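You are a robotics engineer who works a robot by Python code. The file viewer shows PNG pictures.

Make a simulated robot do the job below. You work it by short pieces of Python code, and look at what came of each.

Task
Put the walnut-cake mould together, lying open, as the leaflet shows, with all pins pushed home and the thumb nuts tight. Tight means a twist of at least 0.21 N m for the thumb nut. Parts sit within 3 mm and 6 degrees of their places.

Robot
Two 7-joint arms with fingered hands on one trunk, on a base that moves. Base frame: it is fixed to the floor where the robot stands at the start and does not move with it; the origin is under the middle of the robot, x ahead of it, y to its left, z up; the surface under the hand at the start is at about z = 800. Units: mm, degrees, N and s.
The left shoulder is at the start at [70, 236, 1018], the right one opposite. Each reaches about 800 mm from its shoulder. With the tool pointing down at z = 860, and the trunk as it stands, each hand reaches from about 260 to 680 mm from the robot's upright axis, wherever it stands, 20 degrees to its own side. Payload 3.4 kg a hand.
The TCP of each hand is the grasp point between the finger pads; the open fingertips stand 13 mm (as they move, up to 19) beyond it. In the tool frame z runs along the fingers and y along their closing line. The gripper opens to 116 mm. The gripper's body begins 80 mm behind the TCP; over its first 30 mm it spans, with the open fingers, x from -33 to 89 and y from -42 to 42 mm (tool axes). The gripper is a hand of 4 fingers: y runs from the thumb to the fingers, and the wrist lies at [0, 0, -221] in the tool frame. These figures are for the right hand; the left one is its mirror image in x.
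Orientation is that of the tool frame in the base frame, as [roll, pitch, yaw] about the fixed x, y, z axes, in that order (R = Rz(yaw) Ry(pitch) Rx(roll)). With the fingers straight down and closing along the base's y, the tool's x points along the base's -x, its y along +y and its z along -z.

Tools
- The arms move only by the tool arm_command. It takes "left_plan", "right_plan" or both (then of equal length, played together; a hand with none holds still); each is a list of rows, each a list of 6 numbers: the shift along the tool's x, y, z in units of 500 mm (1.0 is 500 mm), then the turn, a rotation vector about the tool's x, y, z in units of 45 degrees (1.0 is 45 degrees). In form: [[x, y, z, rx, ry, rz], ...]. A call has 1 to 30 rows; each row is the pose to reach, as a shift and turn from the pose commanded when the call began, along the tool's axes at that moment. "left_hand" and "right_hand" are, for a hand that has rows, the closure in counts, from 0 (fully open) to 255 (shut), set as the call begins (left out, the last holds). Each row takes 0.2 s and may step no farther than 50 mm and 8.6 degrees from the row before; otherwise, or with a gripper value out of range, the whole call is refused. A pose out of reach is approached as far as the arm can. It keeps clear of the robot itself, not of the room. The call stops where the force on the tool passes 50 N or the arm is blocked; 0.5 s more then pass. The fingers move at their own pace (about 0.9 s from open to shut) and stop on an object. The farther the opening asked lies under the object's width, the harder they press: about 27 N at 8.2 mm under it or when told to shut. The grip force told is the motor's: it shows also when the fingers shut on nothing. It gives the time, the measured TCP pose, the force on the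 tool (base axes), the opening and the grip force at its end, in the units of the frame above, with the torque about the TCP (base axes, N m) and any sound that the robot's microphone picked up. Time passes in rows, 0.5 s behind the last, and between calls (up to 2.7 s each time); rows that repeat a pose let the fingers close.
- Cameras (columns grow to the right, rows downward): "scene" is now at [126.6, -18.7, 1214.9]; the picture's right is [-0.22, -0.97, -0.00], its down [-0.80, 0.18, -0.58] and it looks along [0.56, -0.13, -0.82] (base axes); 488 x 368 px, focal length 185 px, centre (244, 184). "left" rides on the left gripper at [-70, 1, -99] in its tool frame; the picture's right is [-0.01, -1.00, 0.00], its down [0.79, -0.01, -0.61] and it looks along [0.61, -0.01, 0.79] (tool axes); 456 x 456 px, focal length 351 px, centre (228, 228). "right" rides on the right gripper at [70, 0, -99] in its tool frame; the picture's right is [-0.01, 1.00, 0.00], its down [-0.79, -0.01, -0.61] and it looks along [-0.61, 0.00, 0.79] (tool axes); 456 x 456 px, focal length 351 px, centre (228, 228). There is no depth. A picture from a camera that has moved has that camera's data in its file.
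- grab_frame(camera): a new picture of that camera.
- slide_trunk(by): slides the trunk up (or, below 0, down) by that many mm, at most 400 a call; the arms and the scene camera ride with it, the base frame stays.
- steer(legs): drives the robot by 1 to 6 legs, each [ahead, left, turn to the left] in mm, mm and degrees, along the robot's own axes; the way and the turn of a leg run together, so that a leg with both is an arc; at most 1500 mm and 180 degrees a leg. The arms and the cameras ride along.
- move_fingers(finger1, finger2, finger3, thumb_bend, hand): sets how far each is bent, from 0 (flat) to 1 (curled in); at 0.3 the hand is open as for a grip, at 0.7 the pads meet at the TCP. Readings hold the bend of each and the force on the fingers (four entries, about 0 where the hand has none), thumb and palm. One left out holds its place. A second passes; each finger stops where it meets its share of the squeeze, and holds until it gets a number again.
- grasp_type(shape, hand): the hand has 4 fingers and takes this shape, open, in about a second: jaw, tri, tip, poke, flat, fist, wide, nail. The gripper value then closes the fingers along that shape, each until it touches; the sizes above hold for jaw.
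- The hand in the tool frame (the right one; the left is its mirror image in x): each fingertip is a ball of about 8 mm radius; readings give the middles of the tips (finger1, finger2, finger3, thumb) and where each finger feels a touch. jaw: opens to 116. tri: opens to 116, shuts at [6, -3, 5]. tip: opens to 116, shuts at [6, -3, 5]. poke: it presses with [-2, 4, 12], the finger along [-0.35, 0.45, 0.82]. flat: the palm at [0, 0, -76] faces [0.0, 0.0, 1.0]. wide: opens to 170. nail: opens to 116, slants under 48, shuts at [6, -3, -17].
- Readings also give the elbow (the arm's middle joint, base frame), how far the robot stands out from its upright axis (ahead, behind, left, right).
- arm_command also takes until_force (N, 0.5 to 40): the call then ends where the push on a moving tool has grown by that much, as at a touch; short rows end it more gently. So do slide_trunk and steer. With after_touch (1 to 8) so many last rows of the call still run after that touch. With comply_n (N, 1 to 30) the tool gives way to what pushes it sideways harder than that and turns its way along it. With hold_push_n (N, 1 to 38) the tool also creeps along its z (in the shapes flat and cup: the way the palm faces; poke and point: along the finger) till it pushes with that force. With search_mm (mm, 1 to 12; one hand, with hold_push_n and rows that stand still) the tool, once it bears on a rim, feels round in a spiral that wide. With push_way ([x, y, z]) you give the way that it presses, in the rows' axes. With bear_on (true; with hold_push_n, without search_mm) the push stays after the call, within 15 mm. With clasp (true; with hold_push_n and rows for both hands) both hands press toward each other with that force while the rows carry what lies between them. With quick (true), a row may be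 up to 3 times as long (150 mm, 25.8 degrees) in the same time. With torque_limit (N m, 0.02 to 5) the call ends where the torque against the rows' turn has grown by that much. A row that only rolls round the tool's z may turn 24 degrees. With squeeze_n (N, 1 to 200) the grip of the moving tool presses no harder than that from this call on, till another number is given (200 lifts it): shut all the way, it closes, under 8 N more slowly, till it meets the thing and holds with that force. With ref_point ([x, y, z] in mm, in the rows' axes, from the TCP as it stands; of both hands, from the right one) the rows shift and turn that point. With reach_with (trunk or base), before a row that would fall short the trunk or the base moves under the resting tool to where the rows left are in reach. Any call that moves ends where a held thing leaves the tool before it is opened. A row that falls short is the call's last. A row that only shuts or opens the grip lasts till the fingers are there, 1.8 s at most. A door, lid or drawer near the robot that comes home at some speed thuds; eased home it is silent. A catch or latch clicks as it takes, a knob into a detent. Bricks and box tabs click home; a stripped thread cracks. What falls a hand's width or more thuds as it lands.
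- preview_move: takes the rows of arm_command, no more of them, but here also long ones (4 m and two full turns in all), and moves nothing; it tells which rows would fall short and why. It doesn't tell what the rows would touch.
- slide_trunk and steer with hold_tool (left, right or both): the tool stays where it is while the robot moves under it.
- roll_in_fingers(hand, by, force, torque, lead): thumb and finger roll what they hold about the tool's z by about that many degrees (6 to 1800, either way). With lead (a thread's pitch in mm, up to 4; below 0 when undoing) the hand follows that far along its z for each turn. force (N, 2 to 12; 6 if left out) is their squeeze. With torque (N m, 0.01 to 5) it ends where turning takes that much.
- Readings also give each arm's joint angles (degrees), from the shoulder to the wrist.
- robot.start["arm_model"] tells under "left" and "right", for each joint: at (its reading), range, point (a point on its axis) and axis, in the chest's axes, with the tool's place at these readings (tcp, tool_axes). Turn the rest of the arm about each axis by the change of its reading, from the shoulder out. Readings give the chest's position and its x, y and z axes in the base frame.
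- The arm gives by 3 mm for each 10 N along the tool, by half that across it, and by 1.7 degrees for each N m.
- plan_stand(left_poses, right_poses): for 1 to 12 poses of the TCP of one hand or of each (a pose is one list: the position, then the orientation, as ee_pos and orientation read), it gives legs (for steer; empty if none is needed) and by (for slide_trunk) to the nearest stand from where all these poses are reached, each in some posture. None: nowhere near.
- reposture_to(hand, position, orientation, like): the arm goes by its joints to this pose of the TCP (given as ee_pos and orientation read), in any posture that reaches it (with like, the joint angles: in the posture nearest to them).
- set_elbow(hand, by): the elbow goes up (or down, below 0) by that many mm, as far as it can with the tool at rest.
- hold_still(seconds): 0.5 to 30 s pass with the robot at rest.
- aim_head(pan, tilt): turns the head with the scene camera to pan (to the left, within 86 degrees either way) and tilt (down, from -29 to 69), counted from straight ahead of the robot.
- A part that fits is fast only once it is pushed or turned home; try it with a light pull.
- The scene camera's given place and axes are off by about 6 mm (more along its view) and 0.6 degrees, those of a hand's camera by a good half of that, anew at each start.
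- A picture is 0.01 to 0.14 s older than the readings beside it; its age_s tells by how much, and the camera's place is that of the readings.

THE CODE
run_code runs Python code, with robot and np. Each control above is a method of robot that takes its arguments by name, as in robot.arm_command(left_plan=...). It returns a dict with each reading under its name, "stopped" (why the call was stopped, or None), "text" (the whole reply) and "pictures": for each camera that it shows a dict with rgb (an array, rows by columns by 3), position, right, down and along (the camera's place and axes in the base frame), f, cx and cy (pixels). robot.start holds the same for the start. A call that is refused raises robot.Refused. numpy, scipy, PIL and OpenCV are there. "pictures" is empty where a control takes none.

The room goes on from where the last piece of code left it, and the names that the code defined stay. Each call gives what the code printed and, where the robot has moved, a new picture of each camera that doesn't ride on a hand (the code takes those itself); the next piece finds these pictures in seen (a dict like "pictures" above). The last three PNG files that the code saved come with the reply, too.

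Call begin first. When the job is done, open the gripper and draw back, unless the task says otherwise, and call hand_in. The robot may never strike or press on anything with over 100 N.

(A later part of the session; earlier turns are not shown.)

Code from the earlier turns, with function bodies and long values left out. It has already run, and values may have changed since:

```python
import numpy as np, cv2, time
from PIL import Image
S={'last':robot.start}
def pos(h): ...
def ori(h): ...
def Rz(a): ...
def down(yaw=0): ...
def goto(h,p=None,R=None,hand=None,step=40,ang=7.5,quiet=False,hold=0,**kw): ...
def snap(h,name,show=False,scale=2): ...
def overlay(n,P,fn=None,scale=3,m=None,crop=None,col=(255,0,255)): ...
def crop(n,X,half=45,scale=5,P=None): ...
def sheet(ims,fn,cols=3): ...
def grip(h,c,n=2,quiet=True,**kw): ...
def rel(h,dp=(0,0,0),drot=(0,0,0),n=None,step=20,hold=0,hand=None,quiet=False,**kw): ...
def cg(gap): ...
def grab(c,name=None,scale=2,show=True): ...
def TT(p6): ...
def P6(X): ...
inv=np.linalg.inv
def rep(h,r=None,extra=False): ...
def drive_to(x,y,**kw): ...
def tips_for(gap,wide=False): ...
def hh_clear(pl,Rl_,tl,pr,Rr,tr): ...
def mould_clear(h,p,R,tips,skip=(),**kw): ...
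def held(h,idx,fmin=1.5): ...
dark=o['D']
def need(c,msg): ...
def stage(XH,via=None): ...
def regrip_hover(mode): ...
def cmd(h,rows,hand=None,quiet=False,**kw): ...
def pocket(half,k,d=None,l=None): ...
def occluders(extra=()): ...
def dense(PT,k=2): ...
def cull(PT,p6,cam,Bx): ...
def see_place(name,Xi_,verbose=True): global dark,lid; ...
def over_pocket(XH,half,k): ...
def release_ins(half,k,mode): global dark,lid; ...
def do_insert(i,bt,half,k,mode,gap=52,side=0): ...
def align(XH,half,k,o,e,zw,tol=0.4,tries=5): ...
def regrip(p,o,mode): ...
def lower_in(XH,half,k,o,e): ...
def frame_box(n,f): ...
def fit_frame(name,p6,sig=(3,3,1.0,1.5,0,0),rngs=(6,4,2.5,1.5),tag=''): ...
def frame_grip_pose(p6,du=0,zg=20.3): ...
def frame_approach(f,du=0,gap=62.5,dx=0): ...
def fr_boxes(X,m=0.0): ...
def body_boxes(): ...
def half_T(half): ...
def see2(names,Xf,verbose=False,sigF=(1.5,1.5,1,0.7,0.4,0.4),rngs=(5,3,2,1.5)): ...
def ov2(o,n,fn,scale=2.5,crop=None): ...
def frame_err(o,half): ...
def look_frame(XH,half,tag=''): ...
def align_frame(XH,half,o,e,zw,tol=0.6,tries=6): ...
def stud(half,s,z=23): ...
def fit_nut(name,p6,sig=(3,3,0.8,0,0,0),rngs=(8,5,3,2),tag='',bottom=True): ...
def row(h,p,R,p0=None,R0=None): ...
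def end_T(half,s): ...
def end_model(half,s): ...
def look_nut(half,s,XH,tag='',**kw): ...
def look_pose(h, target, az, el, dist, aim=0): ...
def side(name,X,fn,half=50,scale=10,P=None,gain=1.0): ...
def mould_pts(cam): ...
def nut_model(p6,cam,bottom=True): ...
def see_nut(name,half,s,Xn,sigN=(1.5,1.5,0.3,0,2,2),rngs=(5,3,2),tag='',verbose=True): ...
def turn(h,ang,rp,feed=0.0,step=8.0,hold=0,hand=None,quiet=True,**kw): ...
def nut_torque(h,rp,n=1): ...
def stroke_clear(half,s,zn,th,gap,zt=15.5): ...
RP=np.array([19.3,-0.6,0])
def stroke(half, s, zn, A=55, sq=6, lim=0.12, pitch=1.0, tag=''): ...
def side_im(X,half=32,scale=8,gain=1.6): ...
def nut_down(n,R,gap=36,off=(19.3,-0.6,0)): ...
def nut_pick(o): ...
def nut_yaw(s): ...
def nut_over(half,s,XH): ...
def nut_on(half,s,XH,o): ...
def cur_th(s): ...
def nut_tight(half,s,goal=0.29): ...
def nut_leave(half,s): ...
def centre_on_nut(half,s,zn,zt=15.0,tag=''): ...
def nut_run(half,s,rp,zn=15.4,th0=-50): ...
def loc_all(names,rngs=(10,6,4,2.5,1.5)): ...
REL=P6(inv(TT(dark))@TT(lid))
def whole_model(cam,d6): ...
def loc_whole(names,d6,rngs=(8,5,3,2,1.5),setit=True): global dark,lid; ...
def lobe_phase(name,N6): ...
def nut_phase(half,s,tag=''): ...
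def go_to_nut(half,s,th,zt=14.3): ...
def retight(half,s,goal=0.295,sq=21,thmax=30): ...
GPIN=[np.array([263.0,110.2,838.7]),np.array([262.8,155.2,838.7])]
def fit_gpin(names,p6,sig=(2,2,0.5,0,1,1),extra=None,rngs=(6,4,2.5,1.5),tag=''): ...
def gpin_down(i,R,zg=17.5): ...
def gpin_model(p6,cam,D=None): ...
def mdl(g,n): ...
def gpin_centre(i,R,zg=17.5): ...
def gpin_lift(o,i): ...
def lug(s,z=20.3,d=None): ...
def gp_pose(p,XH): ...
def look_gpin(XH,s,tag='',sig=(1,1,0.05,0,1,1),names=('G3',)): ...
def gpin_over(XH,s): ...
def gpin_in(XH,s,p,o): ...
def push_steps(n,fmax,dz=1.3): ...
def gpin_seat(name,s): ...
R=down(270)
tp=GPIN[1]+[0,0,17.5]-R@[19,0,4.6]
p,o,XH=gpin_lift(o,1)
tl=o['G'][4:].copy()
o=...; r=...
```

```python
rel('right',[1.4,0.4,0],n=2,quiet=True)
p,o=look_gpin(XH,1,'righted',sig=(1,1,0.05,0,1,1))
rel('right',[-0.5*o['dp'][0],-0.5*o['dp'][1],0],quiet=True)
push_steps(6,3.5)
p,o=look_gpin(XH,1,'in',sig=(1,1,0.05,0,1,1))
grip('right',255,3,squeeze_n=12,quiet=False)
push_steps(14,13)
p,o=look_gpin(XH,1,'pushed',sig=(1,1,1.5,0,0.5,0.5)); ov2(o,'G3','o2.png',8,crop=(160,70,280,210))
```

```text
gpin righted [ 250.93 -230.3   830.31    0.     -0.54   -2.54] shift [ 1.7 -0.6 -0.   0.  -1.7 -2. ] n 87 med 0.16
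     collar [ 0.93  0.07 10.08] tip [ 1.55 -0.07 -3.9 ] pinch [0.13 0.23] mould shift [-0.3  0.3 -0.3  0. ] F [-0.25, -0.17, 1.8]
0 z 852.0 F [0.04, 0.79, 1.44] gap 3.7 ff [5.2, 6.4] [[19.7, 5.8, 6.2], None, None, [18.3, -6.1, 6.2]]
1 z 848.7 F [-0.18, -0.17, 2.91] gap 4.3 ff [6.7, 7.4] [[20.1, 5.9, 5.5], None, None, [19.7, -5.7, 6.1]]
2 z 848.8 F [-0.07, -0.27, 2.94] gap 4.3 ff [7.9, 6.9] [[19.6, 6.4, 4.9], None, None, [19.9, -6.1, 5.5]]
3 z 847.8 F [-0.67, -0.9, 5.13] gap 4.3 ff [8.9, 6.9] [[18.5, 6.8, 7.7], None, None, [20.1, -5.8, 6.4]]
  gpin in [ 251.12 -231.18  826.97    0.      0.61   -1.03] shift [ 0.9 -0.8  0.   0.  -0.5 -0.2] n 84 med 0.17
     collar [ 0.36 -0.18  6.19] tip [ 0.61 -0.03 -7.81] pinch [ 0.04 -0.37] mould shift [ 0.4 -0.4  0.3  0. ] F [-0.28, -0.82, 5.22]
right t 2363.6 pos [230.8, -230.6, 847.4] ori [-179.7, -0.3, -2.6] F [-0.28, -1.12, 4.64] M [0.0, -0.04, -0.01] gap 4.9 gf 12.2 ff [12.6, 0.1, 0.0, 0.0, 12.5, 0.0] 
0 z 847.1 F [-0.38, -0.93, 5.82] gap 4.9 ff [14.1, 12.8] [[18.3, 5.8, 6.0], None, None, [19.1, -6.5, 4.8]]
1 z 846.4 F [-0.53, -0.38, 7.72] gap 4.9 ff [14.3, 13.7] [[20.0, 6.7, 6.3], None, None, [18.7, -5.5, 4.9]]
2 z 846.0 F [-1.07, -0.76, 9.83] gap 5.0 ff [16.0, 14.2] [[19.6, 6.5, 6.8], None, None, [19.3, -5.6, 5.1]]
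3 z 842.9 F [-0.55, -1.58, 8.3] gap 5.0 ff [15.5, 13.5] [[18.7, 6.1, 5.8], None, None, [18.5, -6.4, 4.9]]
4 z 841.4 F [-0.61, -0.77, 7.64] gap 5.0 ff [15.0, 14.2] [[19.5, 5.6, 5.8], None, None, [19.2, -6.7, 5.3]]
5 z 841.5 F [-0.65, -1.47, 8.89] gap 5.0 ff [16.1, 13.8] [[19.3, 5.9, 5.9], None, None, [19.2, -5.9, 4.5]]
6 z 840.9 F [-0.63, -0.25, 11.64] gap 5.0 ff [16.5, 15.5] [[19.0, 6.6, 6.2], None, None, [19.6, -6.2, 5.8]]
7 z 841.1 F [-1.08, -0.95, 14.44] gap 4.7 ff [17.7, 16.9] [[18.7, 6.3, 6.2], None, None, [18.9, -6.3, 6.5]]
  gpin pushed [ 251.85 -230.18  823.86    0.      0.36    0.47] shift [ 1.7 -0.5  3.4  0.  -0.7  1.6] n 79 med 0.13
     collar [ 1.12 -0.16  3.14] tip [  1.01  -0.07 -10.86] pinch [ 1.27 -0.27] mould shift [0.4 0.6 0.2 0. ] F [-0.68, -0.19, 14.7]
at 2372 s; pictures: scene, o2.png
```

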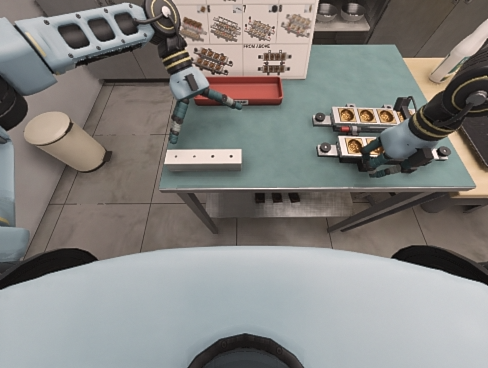

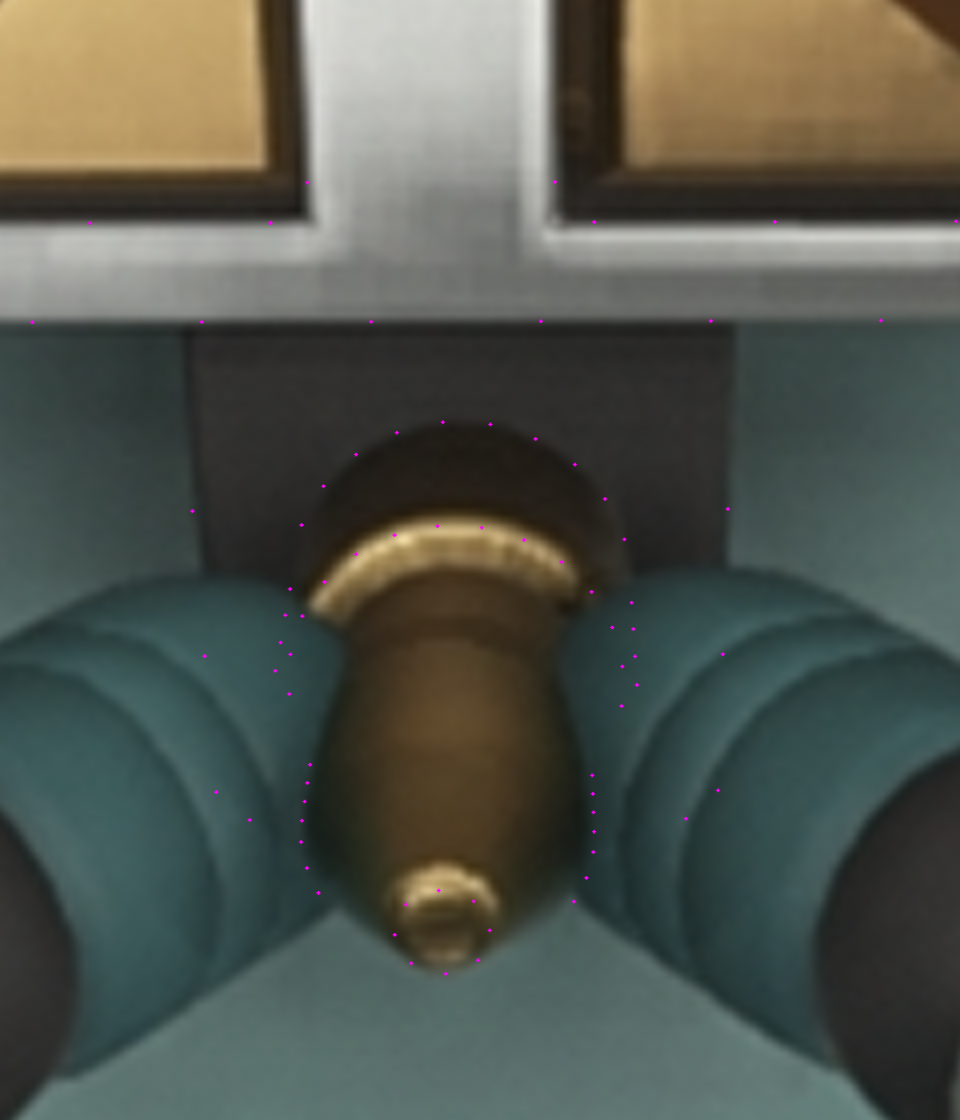

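```python
grip('right',255,2,squeeze_n=16)
push_steps(4,17.5,dz=1.0)
for k in range(11):
    r=rel('right',[0,0,1.2],n=2,hold=2,quiet=True); L=S['last']; p=grab('right','G3',show=False); print('up z %.1f'%p['tcp'][2],L['right_mean force'])
    if L['right_mean force'][2]<-1.5: break
grip('right',cg(24),4); rep('right')
p=snap('right','G3'); o=gpin_seat('G3',1); ov2(o,'G3','o2.png',8,crop=(160,70,280,210))
rel('right',[0,0,60],step=8,quiet=True,until_force=3)
```

```text
0 z 840.5 F [-0.7, -0.57, 16.88] gap 6.1 ff [23.4, 20.9] [[19.1, 5.5, 6.0], None, None, [19.1, -7.0, 4.7]]
1 z 839.7 F [-0.69, -1.1, 17.39] gap 6.2 ff [23.7, 21.0] [[19.4, 5.7, 5.6], None, None, [18.7, -5.7, 4.7]]
2 z 839.8 F [-1.22, -1.35, 19.74] gap 6.2 ff [24.8, 21.8] [[19.5, 7.1, 6.0], None, None, [19.5, -6.0, 5.3]]
up z 839.9 [-0.49, -0.57, 17.82]
up z 839.5 [-0.68, 1.06, 14.83]
up z 839.7 [-0.57, 0.36, 12.29]
up z 840.4 [-0.26, 0.75, 9.75]
up z 840.6 [0.16, 0.97, 6.91]
up z 841.3 [-0.38, 1.16, 4.45]
up z 841.2 [0.47, 0.98, 1.59]
up z 841.3 [-1.92, 0.63, -0.8]
up z 841.6 [-0.75, 0.49, -3.84]
right t 2384.4 pos [230.4, -229.6, 843.4] ori [-179.6, 0.0, -2.6] F [-0.12, 0.36, -1.04] M [0.01, -0.01, 0.01] gap 23.6 gf 0.0 ff [0.0, 0.0, 0.0, 0.1, 0.1, 0.1] 
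  gpin seat [ 250.18 -230.36  820.5     0.      0.      0.  ] shift [-0.1  0.3  0.   0.   0.   0. ] n 112 med 0.18
   vs hole (height assumed seated) [ 0.35 -0.31  0.  ]
at 2388 s; pictures: scene, o2.png
```

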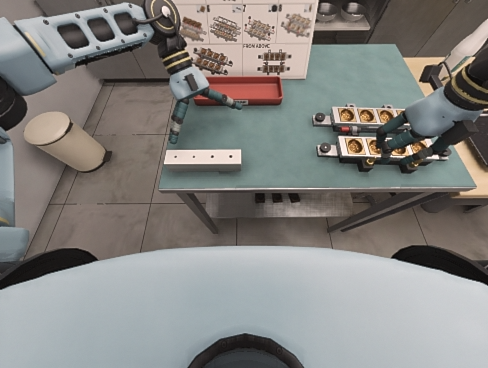

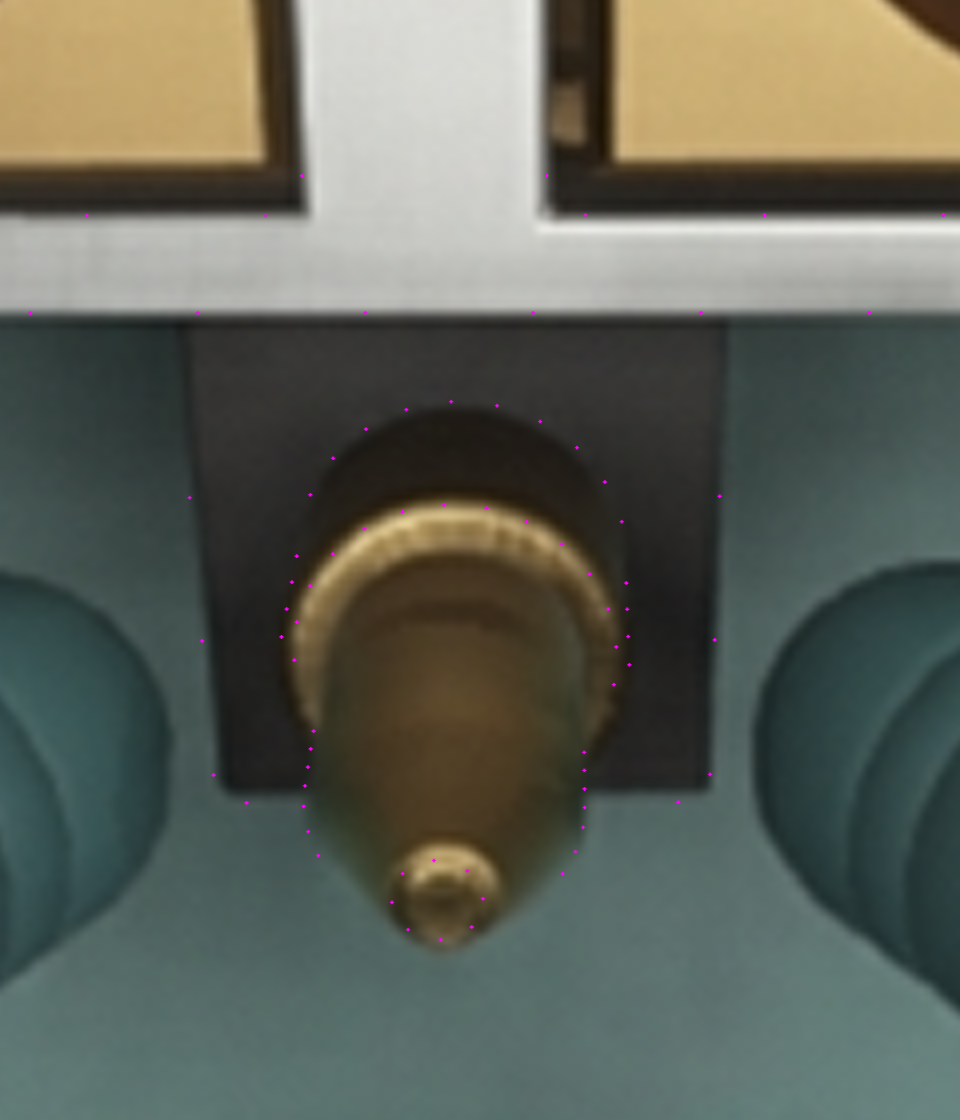

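```python
rel('left',[10,20,90],step=15,quiet=True,until_force=4); goto('left',[283,380,1000],down(0),quiet=True)
drive_to(-100,-40)
def hinge(u,z=31.5,w=52): return (TT(dark)@[w,u,z,1])[:3]
def view_hinge(s,name):
    R=down(180+dark[3]); goto('right',hinge(s*89.5,80,52-25),R,hand=cg(90),quiet=True,step=25)
    snap('right',name); return crop(name,hinge(s*85),60,6)
ims=[view_hinge(1,'H1'),view_hinge(-1,'H2')]; sheet(ims,'o1.png',2)
om=loc_whole(['H1','H2'],dark)
```

```text
base [-102.7, -42.1, -0.0] stands [482.0, 263.0, 548.0, 575.0] None
mould [ 292.52 -285.94  800.2    -2.62    0.      0.  ] moved [-0.28  0.7   0.    0.01  0.    0.  ] n 405 med 0.51 views [[0.8, -0.4, 2.7, -0.2, -0.3, -0.3], [-0.7, -1.3, 1.3, -0.4, -0.0, -0.0]]
at 2403 s; pictures: scene, o1.png
```

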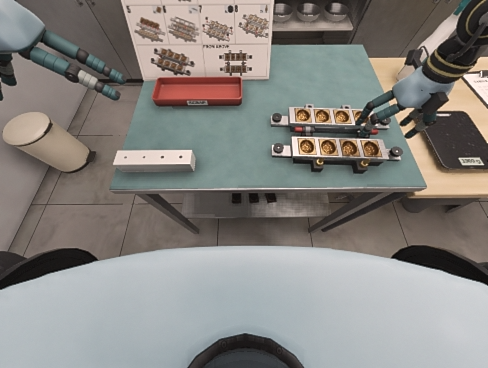

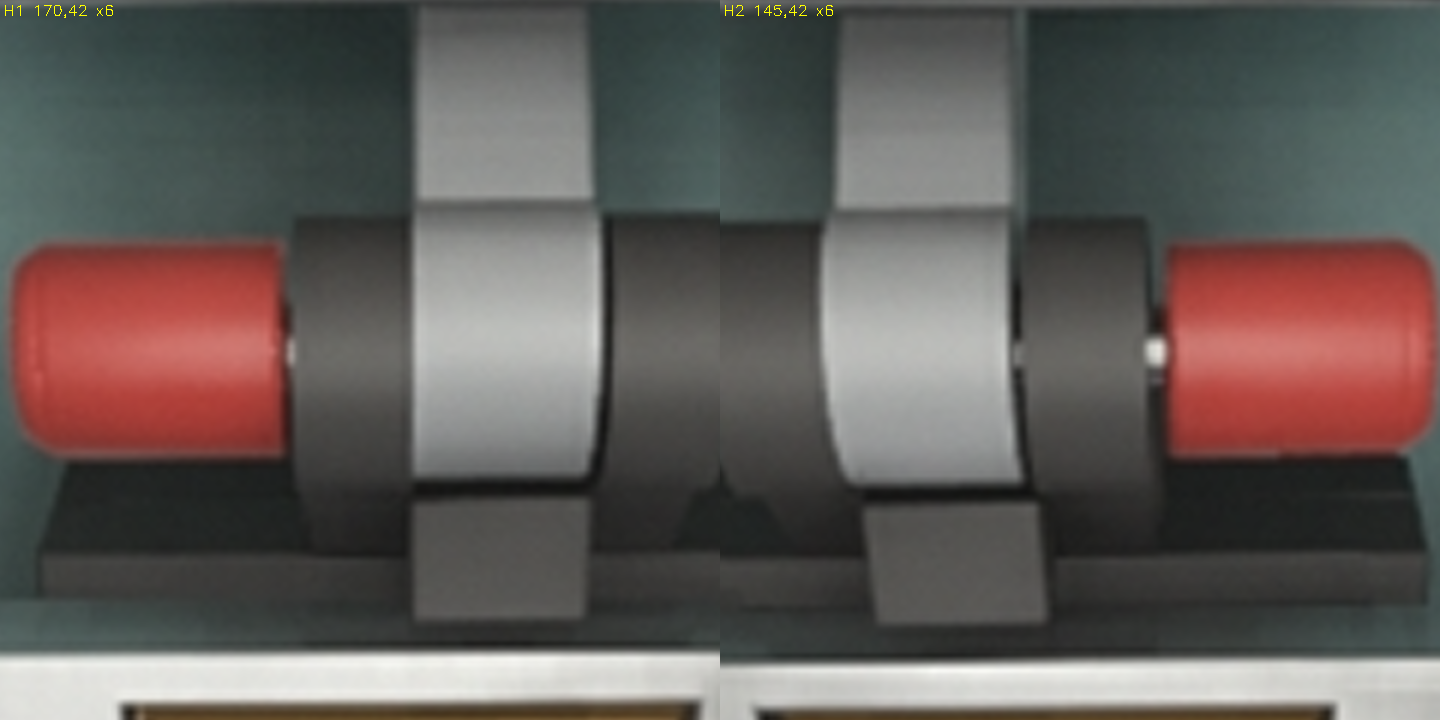

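```python
def push_hinge(s,fmax=9):
    R=down(90+dark[3]); off=np.array([19 if s>0 else -19,0,4.6]); U=TT(dark)[:3,1]
    tp=hinge(s*(109+8+5))-R@off
    for du in (0,7): print(mould_clear('right',tp-s*du*U,R,tips_for(0),frames=True))
    goto('right',tp+[0,0,60],R,hand=255,squeeze_n=12,quiet=True,step=25)
    r=goto('right',tp+[0,0,18],R,step=8,quiet=True,until_force=3); need(not r['stopped'],'touch')
    p=snap('right','H3'); e=tp-p['tcp']; r=rel('right',e,step=3,quiet=True,until_force=3); need(not r['stopped'],'touch')
    p=snap('right','H3'); e=tp-p['tcp']; print('e',e)
    if np.abs(e).max()>0.8: rel('right',0.6*e,quiet=True)
    r=rel('right',-s*U*12,n=12,until_force=2.5,quiet=True)
    for k in range(10):
        p=snap('right','H3'); Fm=np.array(S['last']['right_mean force']); b=(inv(TT(dark))@np.append(p['tcp']+p['R']@off,1))[:3]
        print('  ball',b.round(1),'push %.1f'%(s*Fm@U),'F',Fm,'gap',S['last']['right_finger_gap'])
        if s*Fm@U>fmax: break
        rel('right',-s*U*0.8,n=1,quiet=True)
    overlay('H3',None,'o2.png',2)
    rel('right',s*U*6,step=2,quiet=True); rel('right',[0,0,55],step=10,quiet=True,until_force=4)
rel('right',[0,0,20],quiet=True)
push_hinge(-1)
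Image.fromarray(view_hinge(-1,'H2')).save('o1.png')
```

```text
{'dark frame': 4.3, 'lid frame': 4.3, 'pinhead': 6.5}
{'dark': 8.1, 'dark frame': 3.5, 'lid': 8.1, 'lid frame': 3.5, 'pinhead': -0.4}
e [-0.43  0.53  1.35]
  ball [  52.1 -113.5   31.2] push 1.8 F [ 0.12 -1.82  0.3 ] gap 0.0
  ball [  52.  -113.4   31.5] push 2.3 F [-0.1  -2.31 -0.02] gap 0.0
  ball [  52.5 -113.6   30.7] push 4.4 F [ 0.28 -4.42  0.79] gap 0.0
  ball [  52.4 -113.3   30.8] push 6.2 F [ 0.34 -6.26  0.65] gap 0.0
  ball [  52.4 -113.3   30.8] push 6.8 F [ 0.36 -6.83  0.43] gap 0.0
  ball [  52.5 -112.4   30.8] push 8.8 F [ 0.29 -8.78  0.46] gap 0.0
  ball [  52.4 -112.1   30.7] push 11.7 F [  0.14 -11.68   0.73] gap 0.0
at 2430 s; pictures: scene, o2.png, o1.png
```

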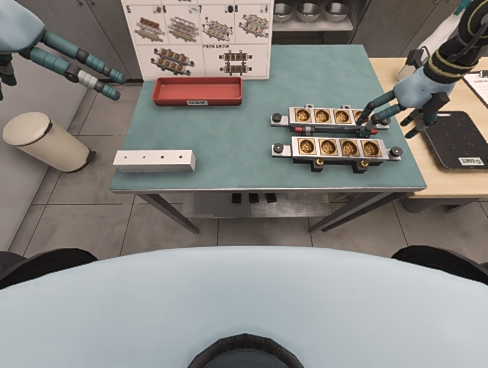

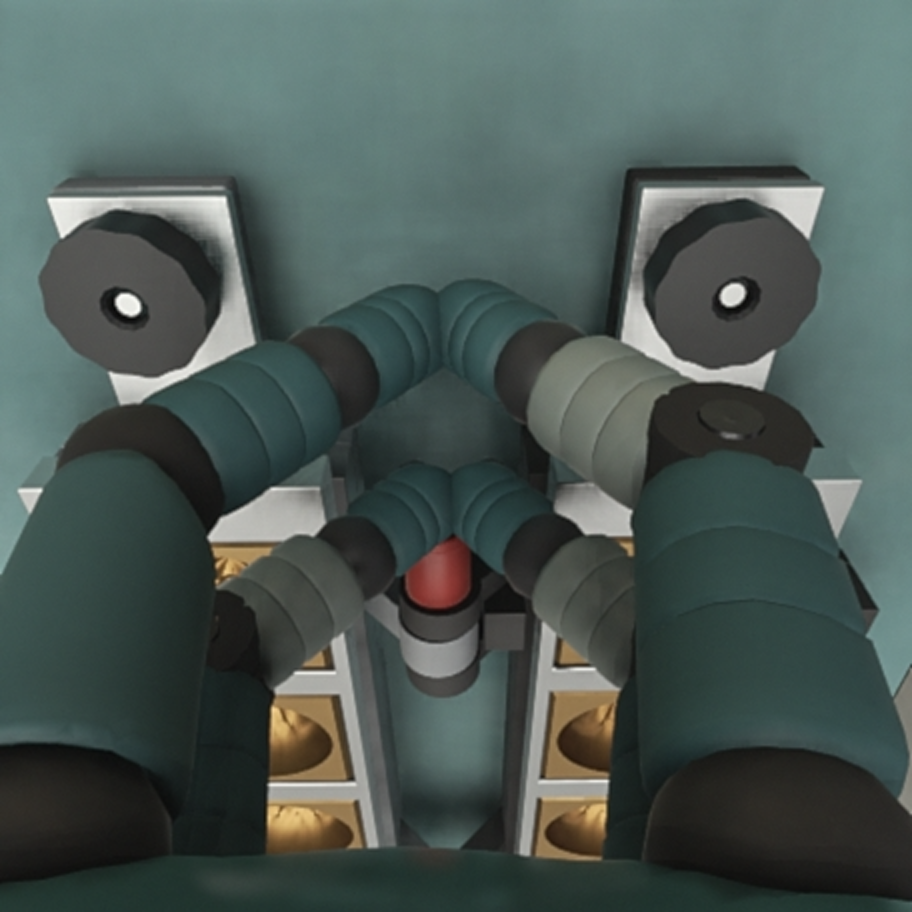

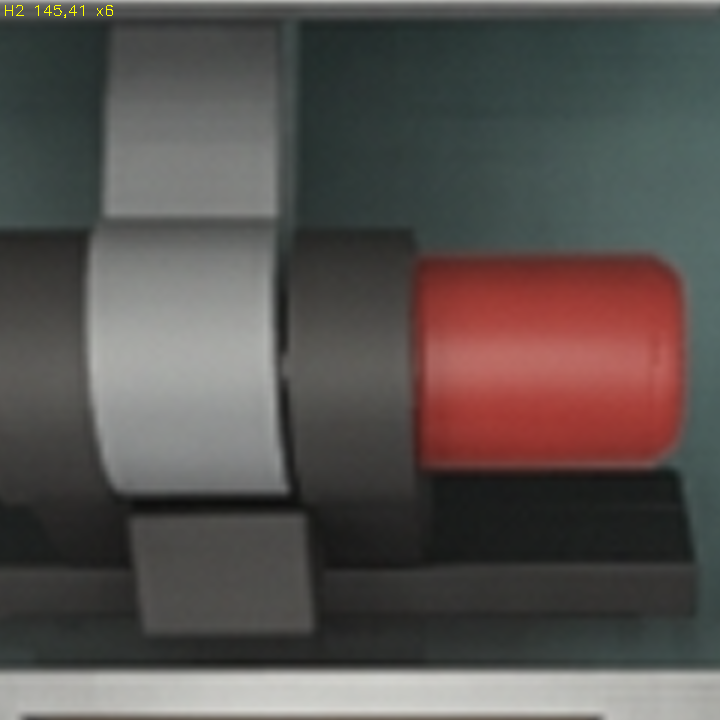

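```python
rel('right',[0,0,20],quiet=True)
push_hinge(1,fmax=8.5)
ims=[view_hinge(1,'H1'),view_hinge(-1,'H2')]; sheet(ims,'o1.png',2)
```

```text
{'dark frame': 4.3, 'lid frame': 4.3, 'pinhead': 6.5}
{'dark': 8.1, 'dark frame': 3.5, 'lid': 8.1, 'lid frame': 3.5, 'pinhead': -0.4}
e [-1.04 -0.88 -1.05]
  ball [ 52.2 113.6  31.7] push 2.1 F [0.78 2.11 0.5 ] gap 0.0
  ball [ 52.1 113.3  32.1] push 3.2 F [ 0.15  3.2  -0.42] gap 0.0
  ball [ 52.5 113.9  32.5] push 5.2 F [0.18 5.17 0.32] gap 0.0
  ball [ 53.  113.8  32.4] push 6.3 F [-0.73  6.35  0.71] gap 0.0
  ball [ 53.  113.8  32.4] push 6.7 F [-1.13  6.74  0.49] gap 0.0
  ball [ 52.7 113.6  32.4] push 8.6 F [-0.23  8.62  0.5 ] gap 0.0
at 2459 s; pictures: scene, o2.png, o1.png
```

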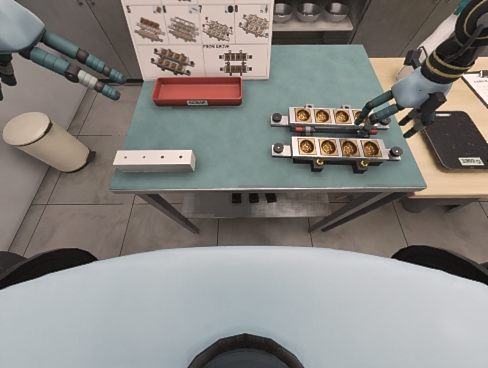

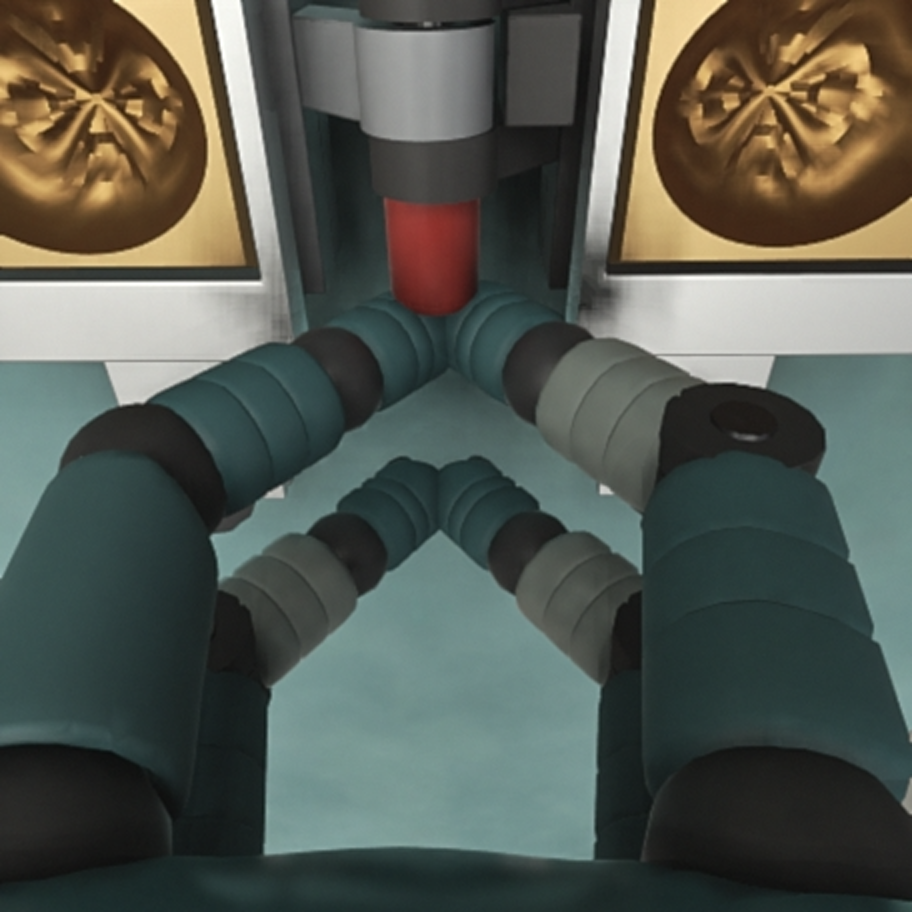

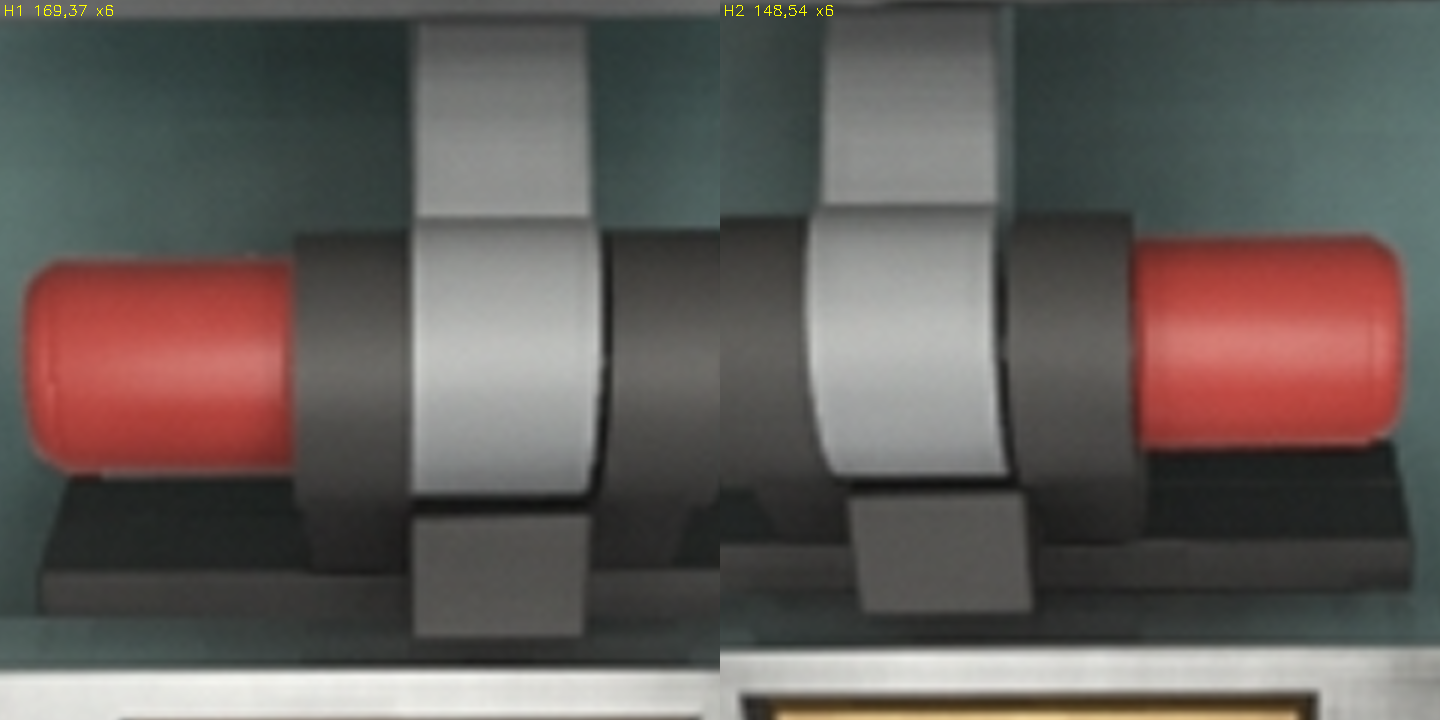

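```python
def verify_nut(half,s,goal=0.245):
    go_to_nut(half,s,-15); ph0=nut_phase(half,s)[0]
    grip('right',cg(4),6,squeeze_n=20); need(held('right',(0,4),8),'no pinch'); T=0
    for k in range(9):
        turn('right',4 if T<0.14 else 2,RP,step=2,torque_limit=0.4)
        tq=nut_torque('right',RP,5); T=tq[3]; ph,am,nt,E=nut_phase(half,s)
        print('    th %.1f'%cur_th(s),'F,T',tq.round(3),'nut turned %.1f'%((ph0-ph+15)%30-15),'E',E.round(1))
        if T>goal or np.hypot(*tq[:2])>3.5: break
    grip('right',cg(34),3); ph=nut_phase(half,s)[0]; print('  released: nut turned %.1f'%((ph0-ph+15)%30-15))
    rel('right',[0,0,25],step=6,quiet=True); rel('right',[0,0,45],quiet=True)
rel('right',[0,0,30],quiet=True); goto('right',[330,-250,915],down(135),quiet=True)
verify_nut('D',1); verify_nut('L',1)
```

```text
nut over vs stud [ 0.02 -0.53 11.77] head [ 0.02 -0.53] tilt [-0.  0.] E shift [ 0.5  0.2  1.3 -0.1] n 117 med 0.29
   centre nut z 11.91 off [-0.  -0.6] tilt [-0.3  0.5] in tool [19.7 -0.6 14.5] E [ 0.1  0.4 -1.1 -0.1] n 125 med 0.34
    th -11.0 F,T [ 0.59 -2.35  0.09  0.17] nut turned -0.8 E [ 1.   0.8 -0.6 -0.2]
    th -9.4 F,T [ 0.54 -1.99  0.13  0.2 ] nut turned -0.4 E [ 1.   0.  -0.4 -0.1]
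    th -7.1 F,T [-1.13 -2.14 -0.05  0.3 ] nut turned -0.0 E [ 0.4  0.2 -0.9 -0.2]
  released: nut turned -0.5
  nut over vs stud [-0.01 -0.36 11.77] head [-0.01 -0.36] tilt [-0.  0.] E shift [ 1.7 -0.1 -0.6 -0.5] n 126 med 0.30
   centre nut z 12.35 off [ 0.  -0.9] tilt [-0.9 -0.1] in tool [20.3 -0.6 14.7] E [ 2.   0.8 -0.1 -0.6] n 127 med 0.33
   centre nut z 12.02 off [ 0.  -0.6] tilt [-0.4 -0. ] in tool [19.8 -0.7 14.5] E [ 2.1  0.5  0.7 -0.6] n 125 med 0.36
    th -10.9 F,T [ 0.86  4.15 -0.11  0.03] nut turned -1.1 E [ 1.7 -0.8 -0.  -0.5]
  released: nut turned -1.3
at 2508 s; pictures: scene
```

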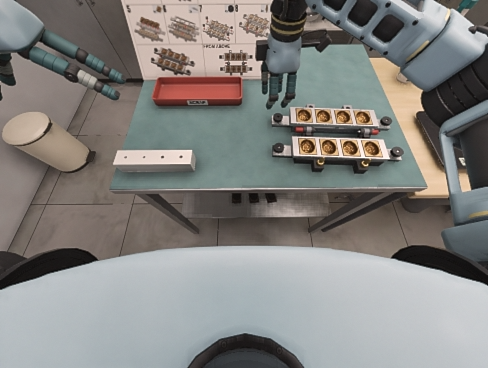

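```python
snap('right','M1'); om=loc_whole(['M1'],dark)
RP=np.array([18.9,-0.5,0])
def verify_nut(half,s,goal=0.245):
    go_to_nut(half,s,-15)
    for it in range(4):
        ph0,am,nt,E=nut_phase(half,s); e=nt-[RP[0],RP[1],14.3]; print('   pre',nt.round(1))
        if np.abs(e[:2]).max()<0.45: break
        rel('right',ori('right')@(e*[0.6,0.6,0.3]),quiet=True)
    grip('right',cg(4),6,squeeze_n=19); need(held('right',(0,4),8),'no pinch'); T=0; print('   pinched',nut_torque('right',RP,2))
    for k in range(9):
        turn('right',3 if T<0.14 else 2,RP,step=1.5,torque_limit=0.4)
        tq=nut_torque('right',RP,5); T=tq[3]; ph,am,nt,E=nut_phase(half,s)
        print('    th %.1f'%cur_th(s),'F,T',tq.round(3),'nut turned %.1f'%((ph0-ph+15)%30-15),'in tool',nt.round(1),'E',E.round(1))
        if T>goal or np.hypot(*tq[:2])>4.5: break
    grip('right',cg(34),3); ph=nut_phase(half,s)[0]; print('  released: nut turned %.1f'%((ph0-ph+15)%30-15))
    rel('right',[0,0,25],step=6,quiet=True); rel('right',[0,0,45],quiet=True)
verify_nut('L',1)
```

```text
mould [ 293.07 -286.84  800.2    -3.3     0.      0.  ] moved [ 0.27 -0.2   0.   -0.66  0.    0.  ] n 35 med 0.17 views [[0.0, -0.4, 0.7, 0.0, -0.0, -0.0]]
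  nut over vs stud [-0.04 -0.38 11.79] head [-0.04 -0.38] tilt [-0.  0.] E shift [-0.8 -0.4 -0.2 -0.1] n 129 med 0.38
   centre nut z 11.91 off [ 0.  -0.5] tilt [-0.5  0. ] in tool [17.9  0.2 13. ] E [-0.9  0.6 -0.4 -0.2] n 125 med 0.37
   centre nut z 11.99 off [-0.  -0.5] tilt [-0.1  0.2] in tool [18.8 -0.6 13.5] E [-0.4  0.9  0.  -0.1] n 126 med 0.28
   centre nut z 11.92 off [-0.1 -0.5] tilt [-0.4  0.1] in tool [19.5 -0.5 14.3] E [-1.  -0.   0.1 -0.2] n 124 med 0.25
   pre [19.3 -0.6 14.6]
   pinched [ 0.28  0.52 -0.07  0.08]
    th -12.6 F,T [0.55 3.18 0.14 0.13] nut turned 1.6 in tool [19.7 -0.5 14.4] E [-0.6  0.9  0.1 -0.2]
    th -9.2 F,T [-0.45  5.41  0.47  0.06] nut turned 2.1 in tool [20.7 -0.1 14.1] E [-0.4 -0.4 -0.1 -0.3]
  released: nut turned -0.5
at 2533 s; pictures: scene
```

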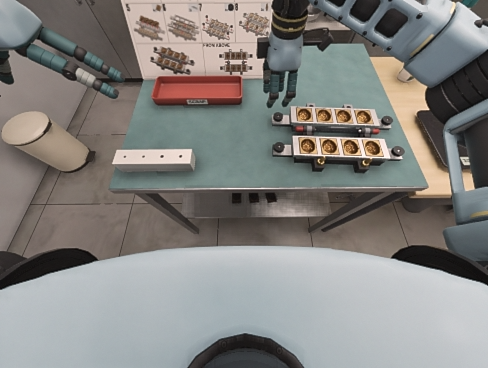

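```python
grip('right',cg(90),3)
goto('right',[345,-330,925],down(90),quiet=True); snap('right','M1'); goto('right',[345,-250,925],down(90),quiet=True); snap('right','M2')
dark=np.array([292.8,-286.6,800.2,-2.7,0,0]); lid=P6(TT(dark)@TT(REL)); om=loc_whole(['M1','M2'],dark)
RP=np.array([19.0,-0.5,0])
def verify_nut(half,s,th,goal=0.245):
    go_to_nut(half,s,th)
    for it in range(4):
        ph0,am,nt,E=nut_phase(half,s); e=nt-[RP[0]-0.3,RP[1],14.3]; print('   pre',nt.round(1))
        if np.abs(e[:2]).max()<0.45: break
        rel('right',ori('right')@(e*[0.6,0.6,0.3]),quiet=True)
    r=grip('right',cg(4),6,squeeze_n=18); need(held('right',(0,4),8),'no pinch'); T=0; print('   pinched',nut_torque('right',RP,2),r['right_finger_gap'],r['right_fingertips'],r['right_touch'])
    for k in range(9):
        r=turn('right',3 if T<0.14 else 2,RP,step=1.5,torque_limit=0.4)
        tq=nut_torque('right',RP,5); T=tq[3]; ph,am,nt,E=nut_phase(half,s)
        print('    th %.1f'%cur_th(s),'F,T',tq.round(3),'nut turned %.1f'%((ph0-ph+15)%30-15),'in tool',nt.round(1),'E',E.round(1),r['right_finger_gap'],r['right_touch'])
        if T>goal or np.hypot(*tq[:2])>4.5: break
    grip('right',cg(34),3); ph=nut_phase(half,s)[0]; print('  released: nut turned %.1f'%((ph0-ph+15)%30-15))
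    rel('right',[0,0,25],step=6,quiet=True); rel('right',[0,0,45],quiet=True)
verify_nut('L',1,12)
```

```text
mould [ 293.45 -287.55  800.2    -3.09    0.      0.  ] moved [ 0.65 -0.95  0.   -0.39  0.    0.  ] n 860 med 0.26 views [[0.1, 0.9, -1.2, 0.3, -0.1, -0.0], [-0.1, 0.2, -0.5, 0.1, -0.1, -0.1]]
  nut over vs stud [-0.16 -0.05 11.34] head [-0.16 -0.05] tilt [-0.  0.] E shift [ 0.  -0.4 -0.2 -0.4] n 117 med 0.29
   centre nut z 11.23 off [-0.1  0.3] tilt [ 2.8 -1.6] in tool [18.  -1.3 14.9] E [ 0.  -0.3  0.8 -0.3] n 122 med 0.26
   centre nut z 11.74 off [-0.3 -0.2] tilt [0.4 0.2] in tool [18.5 -0.1 13.8] E [ 0.1  0.6 -0.9 -0.3] n 122 med 0.27
   pre [18.7 -0.1 13.8]
   pinched [ 0.57 -0.1  -0.27  0.  ] 19.8 [[19.0, 16.9, 4.8], [-19.9, 6.1, -0.3], [-19.2, -4.4, -0.2], [17.5, -17.6, 4.2]] [[19.8, 12.0, 5.0], None, None, [18.0, -12.6, 4.2]]
    th 15.0 F,T [ 0.52 -0.28 -0.05  0.09] nut turned 1.9 in tool [18.7 -0.4 13.6] E [ 0.   1.1 -0.6 -0.1] 19.2 [[18.3, 12.7, 5.3], None, None, [17.1, -12.4, 4.7]]
    th 17.8 F,T [-0.53  0.86 -0.39  0.2 ] nut turned 1.4 in tool [18.7 -0.5 13.9] E [-0.4  1.8 -0.8 -0.1] 18.3 [[17.5, 12.8, 4.7], None, None, [18.8, -13.4, 3.9]]
    th 19.5 F,T [ 0.19 -0.18 -0.1   0.21] nut turned 0.7 in tool [18.4 -0.5 14.1] E [-1.1  1.2 -1.2 -0.2] 18.8 [[17.8, 12.7, 5.1], None, None, [18.7, -13.4, 3.6]]
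    th 21.5 F,T [ 1.14  0.23 -0.2   0.26] nut turned 0.8 in tool [18.3 -0.5 14.3] E [ 0.3  0.6 -0.6 -0.1] 18.8 [[18.0, 12.7, 5.3], None, None, [19.0, -12.8, 3.3]]
  released: nut turned 0.7
at 2572 s; pictures: scene
```

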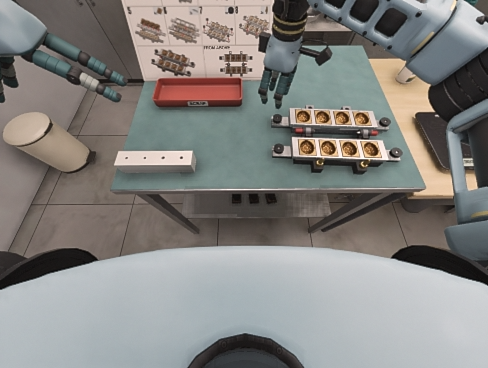

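```python
goto('right',[345,-200,915],down(135),quiet=True)
ims=[view_hinge(1,'H1'),view_hinge(-1,'H2')]; sheet(ims,'o1.png',2)
```

```text
at 2580 s; pictures: scene, o1.png
```

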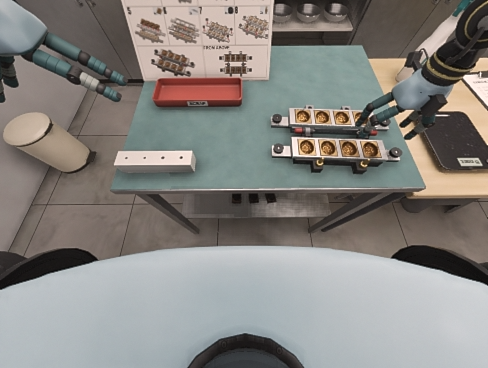

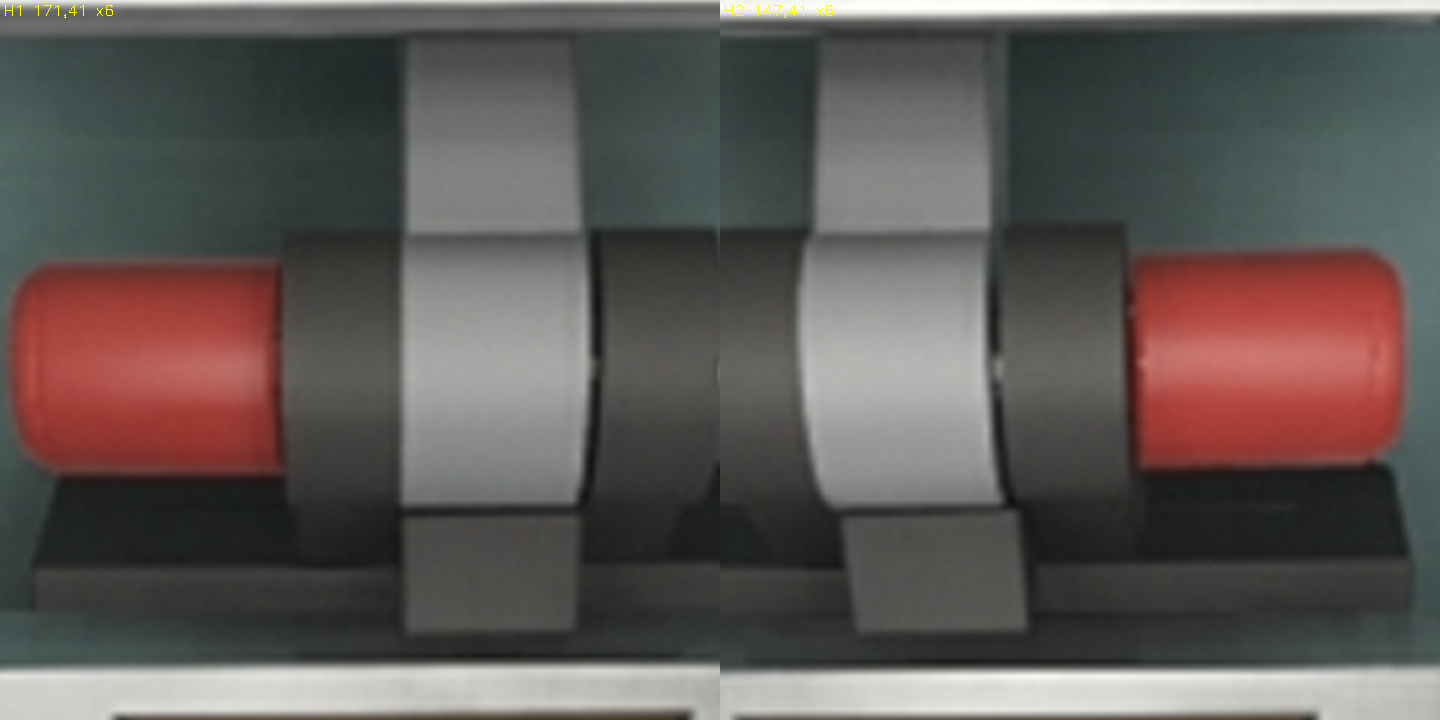

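```python
rel('right',[0,0,20],quiet=True)
push_hinge(-1,fmax=7); push_hinge(1,fmax=7)
ims=[view_hinge(1,'H1'),view_hinge(-1,'H2')]; sheet(ims,'o1.png',2)
```

```text
{'dark frame': 4.3, 'lid frame': 4.3, 'pinhead': 6.5}
{'dark': 8.1, 'dark frame': 3.5, 'lid': 8.1, 'lid frame': 3.5, 'pinhead': -0.4}
e [ 0.95 -0.47 -0.41]
  ball [  51.4 -113.6   31.1] push 2.3 F [ 0.1  -2.26  0.55] gap 0.0
  ball [  52.3 -113.3   30.8] push 4.0 F [ 0.26 -4.02  0.78] gap 0.0
  ball [  52.7 -112.6   30.8] push 4.7 F [-1.21 -4.62  0.88] gap 0.0
  ball [  52.4 -112.4   31. ] push 7.1 F [-0.45 -7.07  0.79] gap 0.0
{'dark frame': 4.3, 'lid frame': 4.3, 'pinhead': 6.5}
{'dark': 8.1, 'dark frame': 3.5, 'lid': 8.1, 'lid frame': 3.5, 'pinhead': -0.4}
e [ 0.02 -0.59 -0.23]
  ball [ 52.  114.6  32.5] push 2.1 F [0.21 2.14 0.26] gap 0.0
  ball [ 51.2 114.1  32.7] push 3.0 F [0.24 3.03 0.25] gap 0.0
  ball [ 50.9 113.8  31.9] push 3.3 F [ 0.01  3.26 -0.04] gap 0.0
  ball [ 50.9 113.8  31.9] push 3.7 F [-0.02  3.66 -0.24] gap 0.0
  ball [ 50.9 113.5  31.8] push 4.6 F [ 0.25  4.63 -0.14] gap 0.0
  ball [ 51.4 113.6  32.2] push 6.0 F [-0.22  5.99  0.11] gap 0.0
  ball [ 50.9 113.3  32. ] push 9.5 F [1.89 9.44 0.36] gap 0.0
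at 2629 s; pictures: scene, o2.png, o1.png
```

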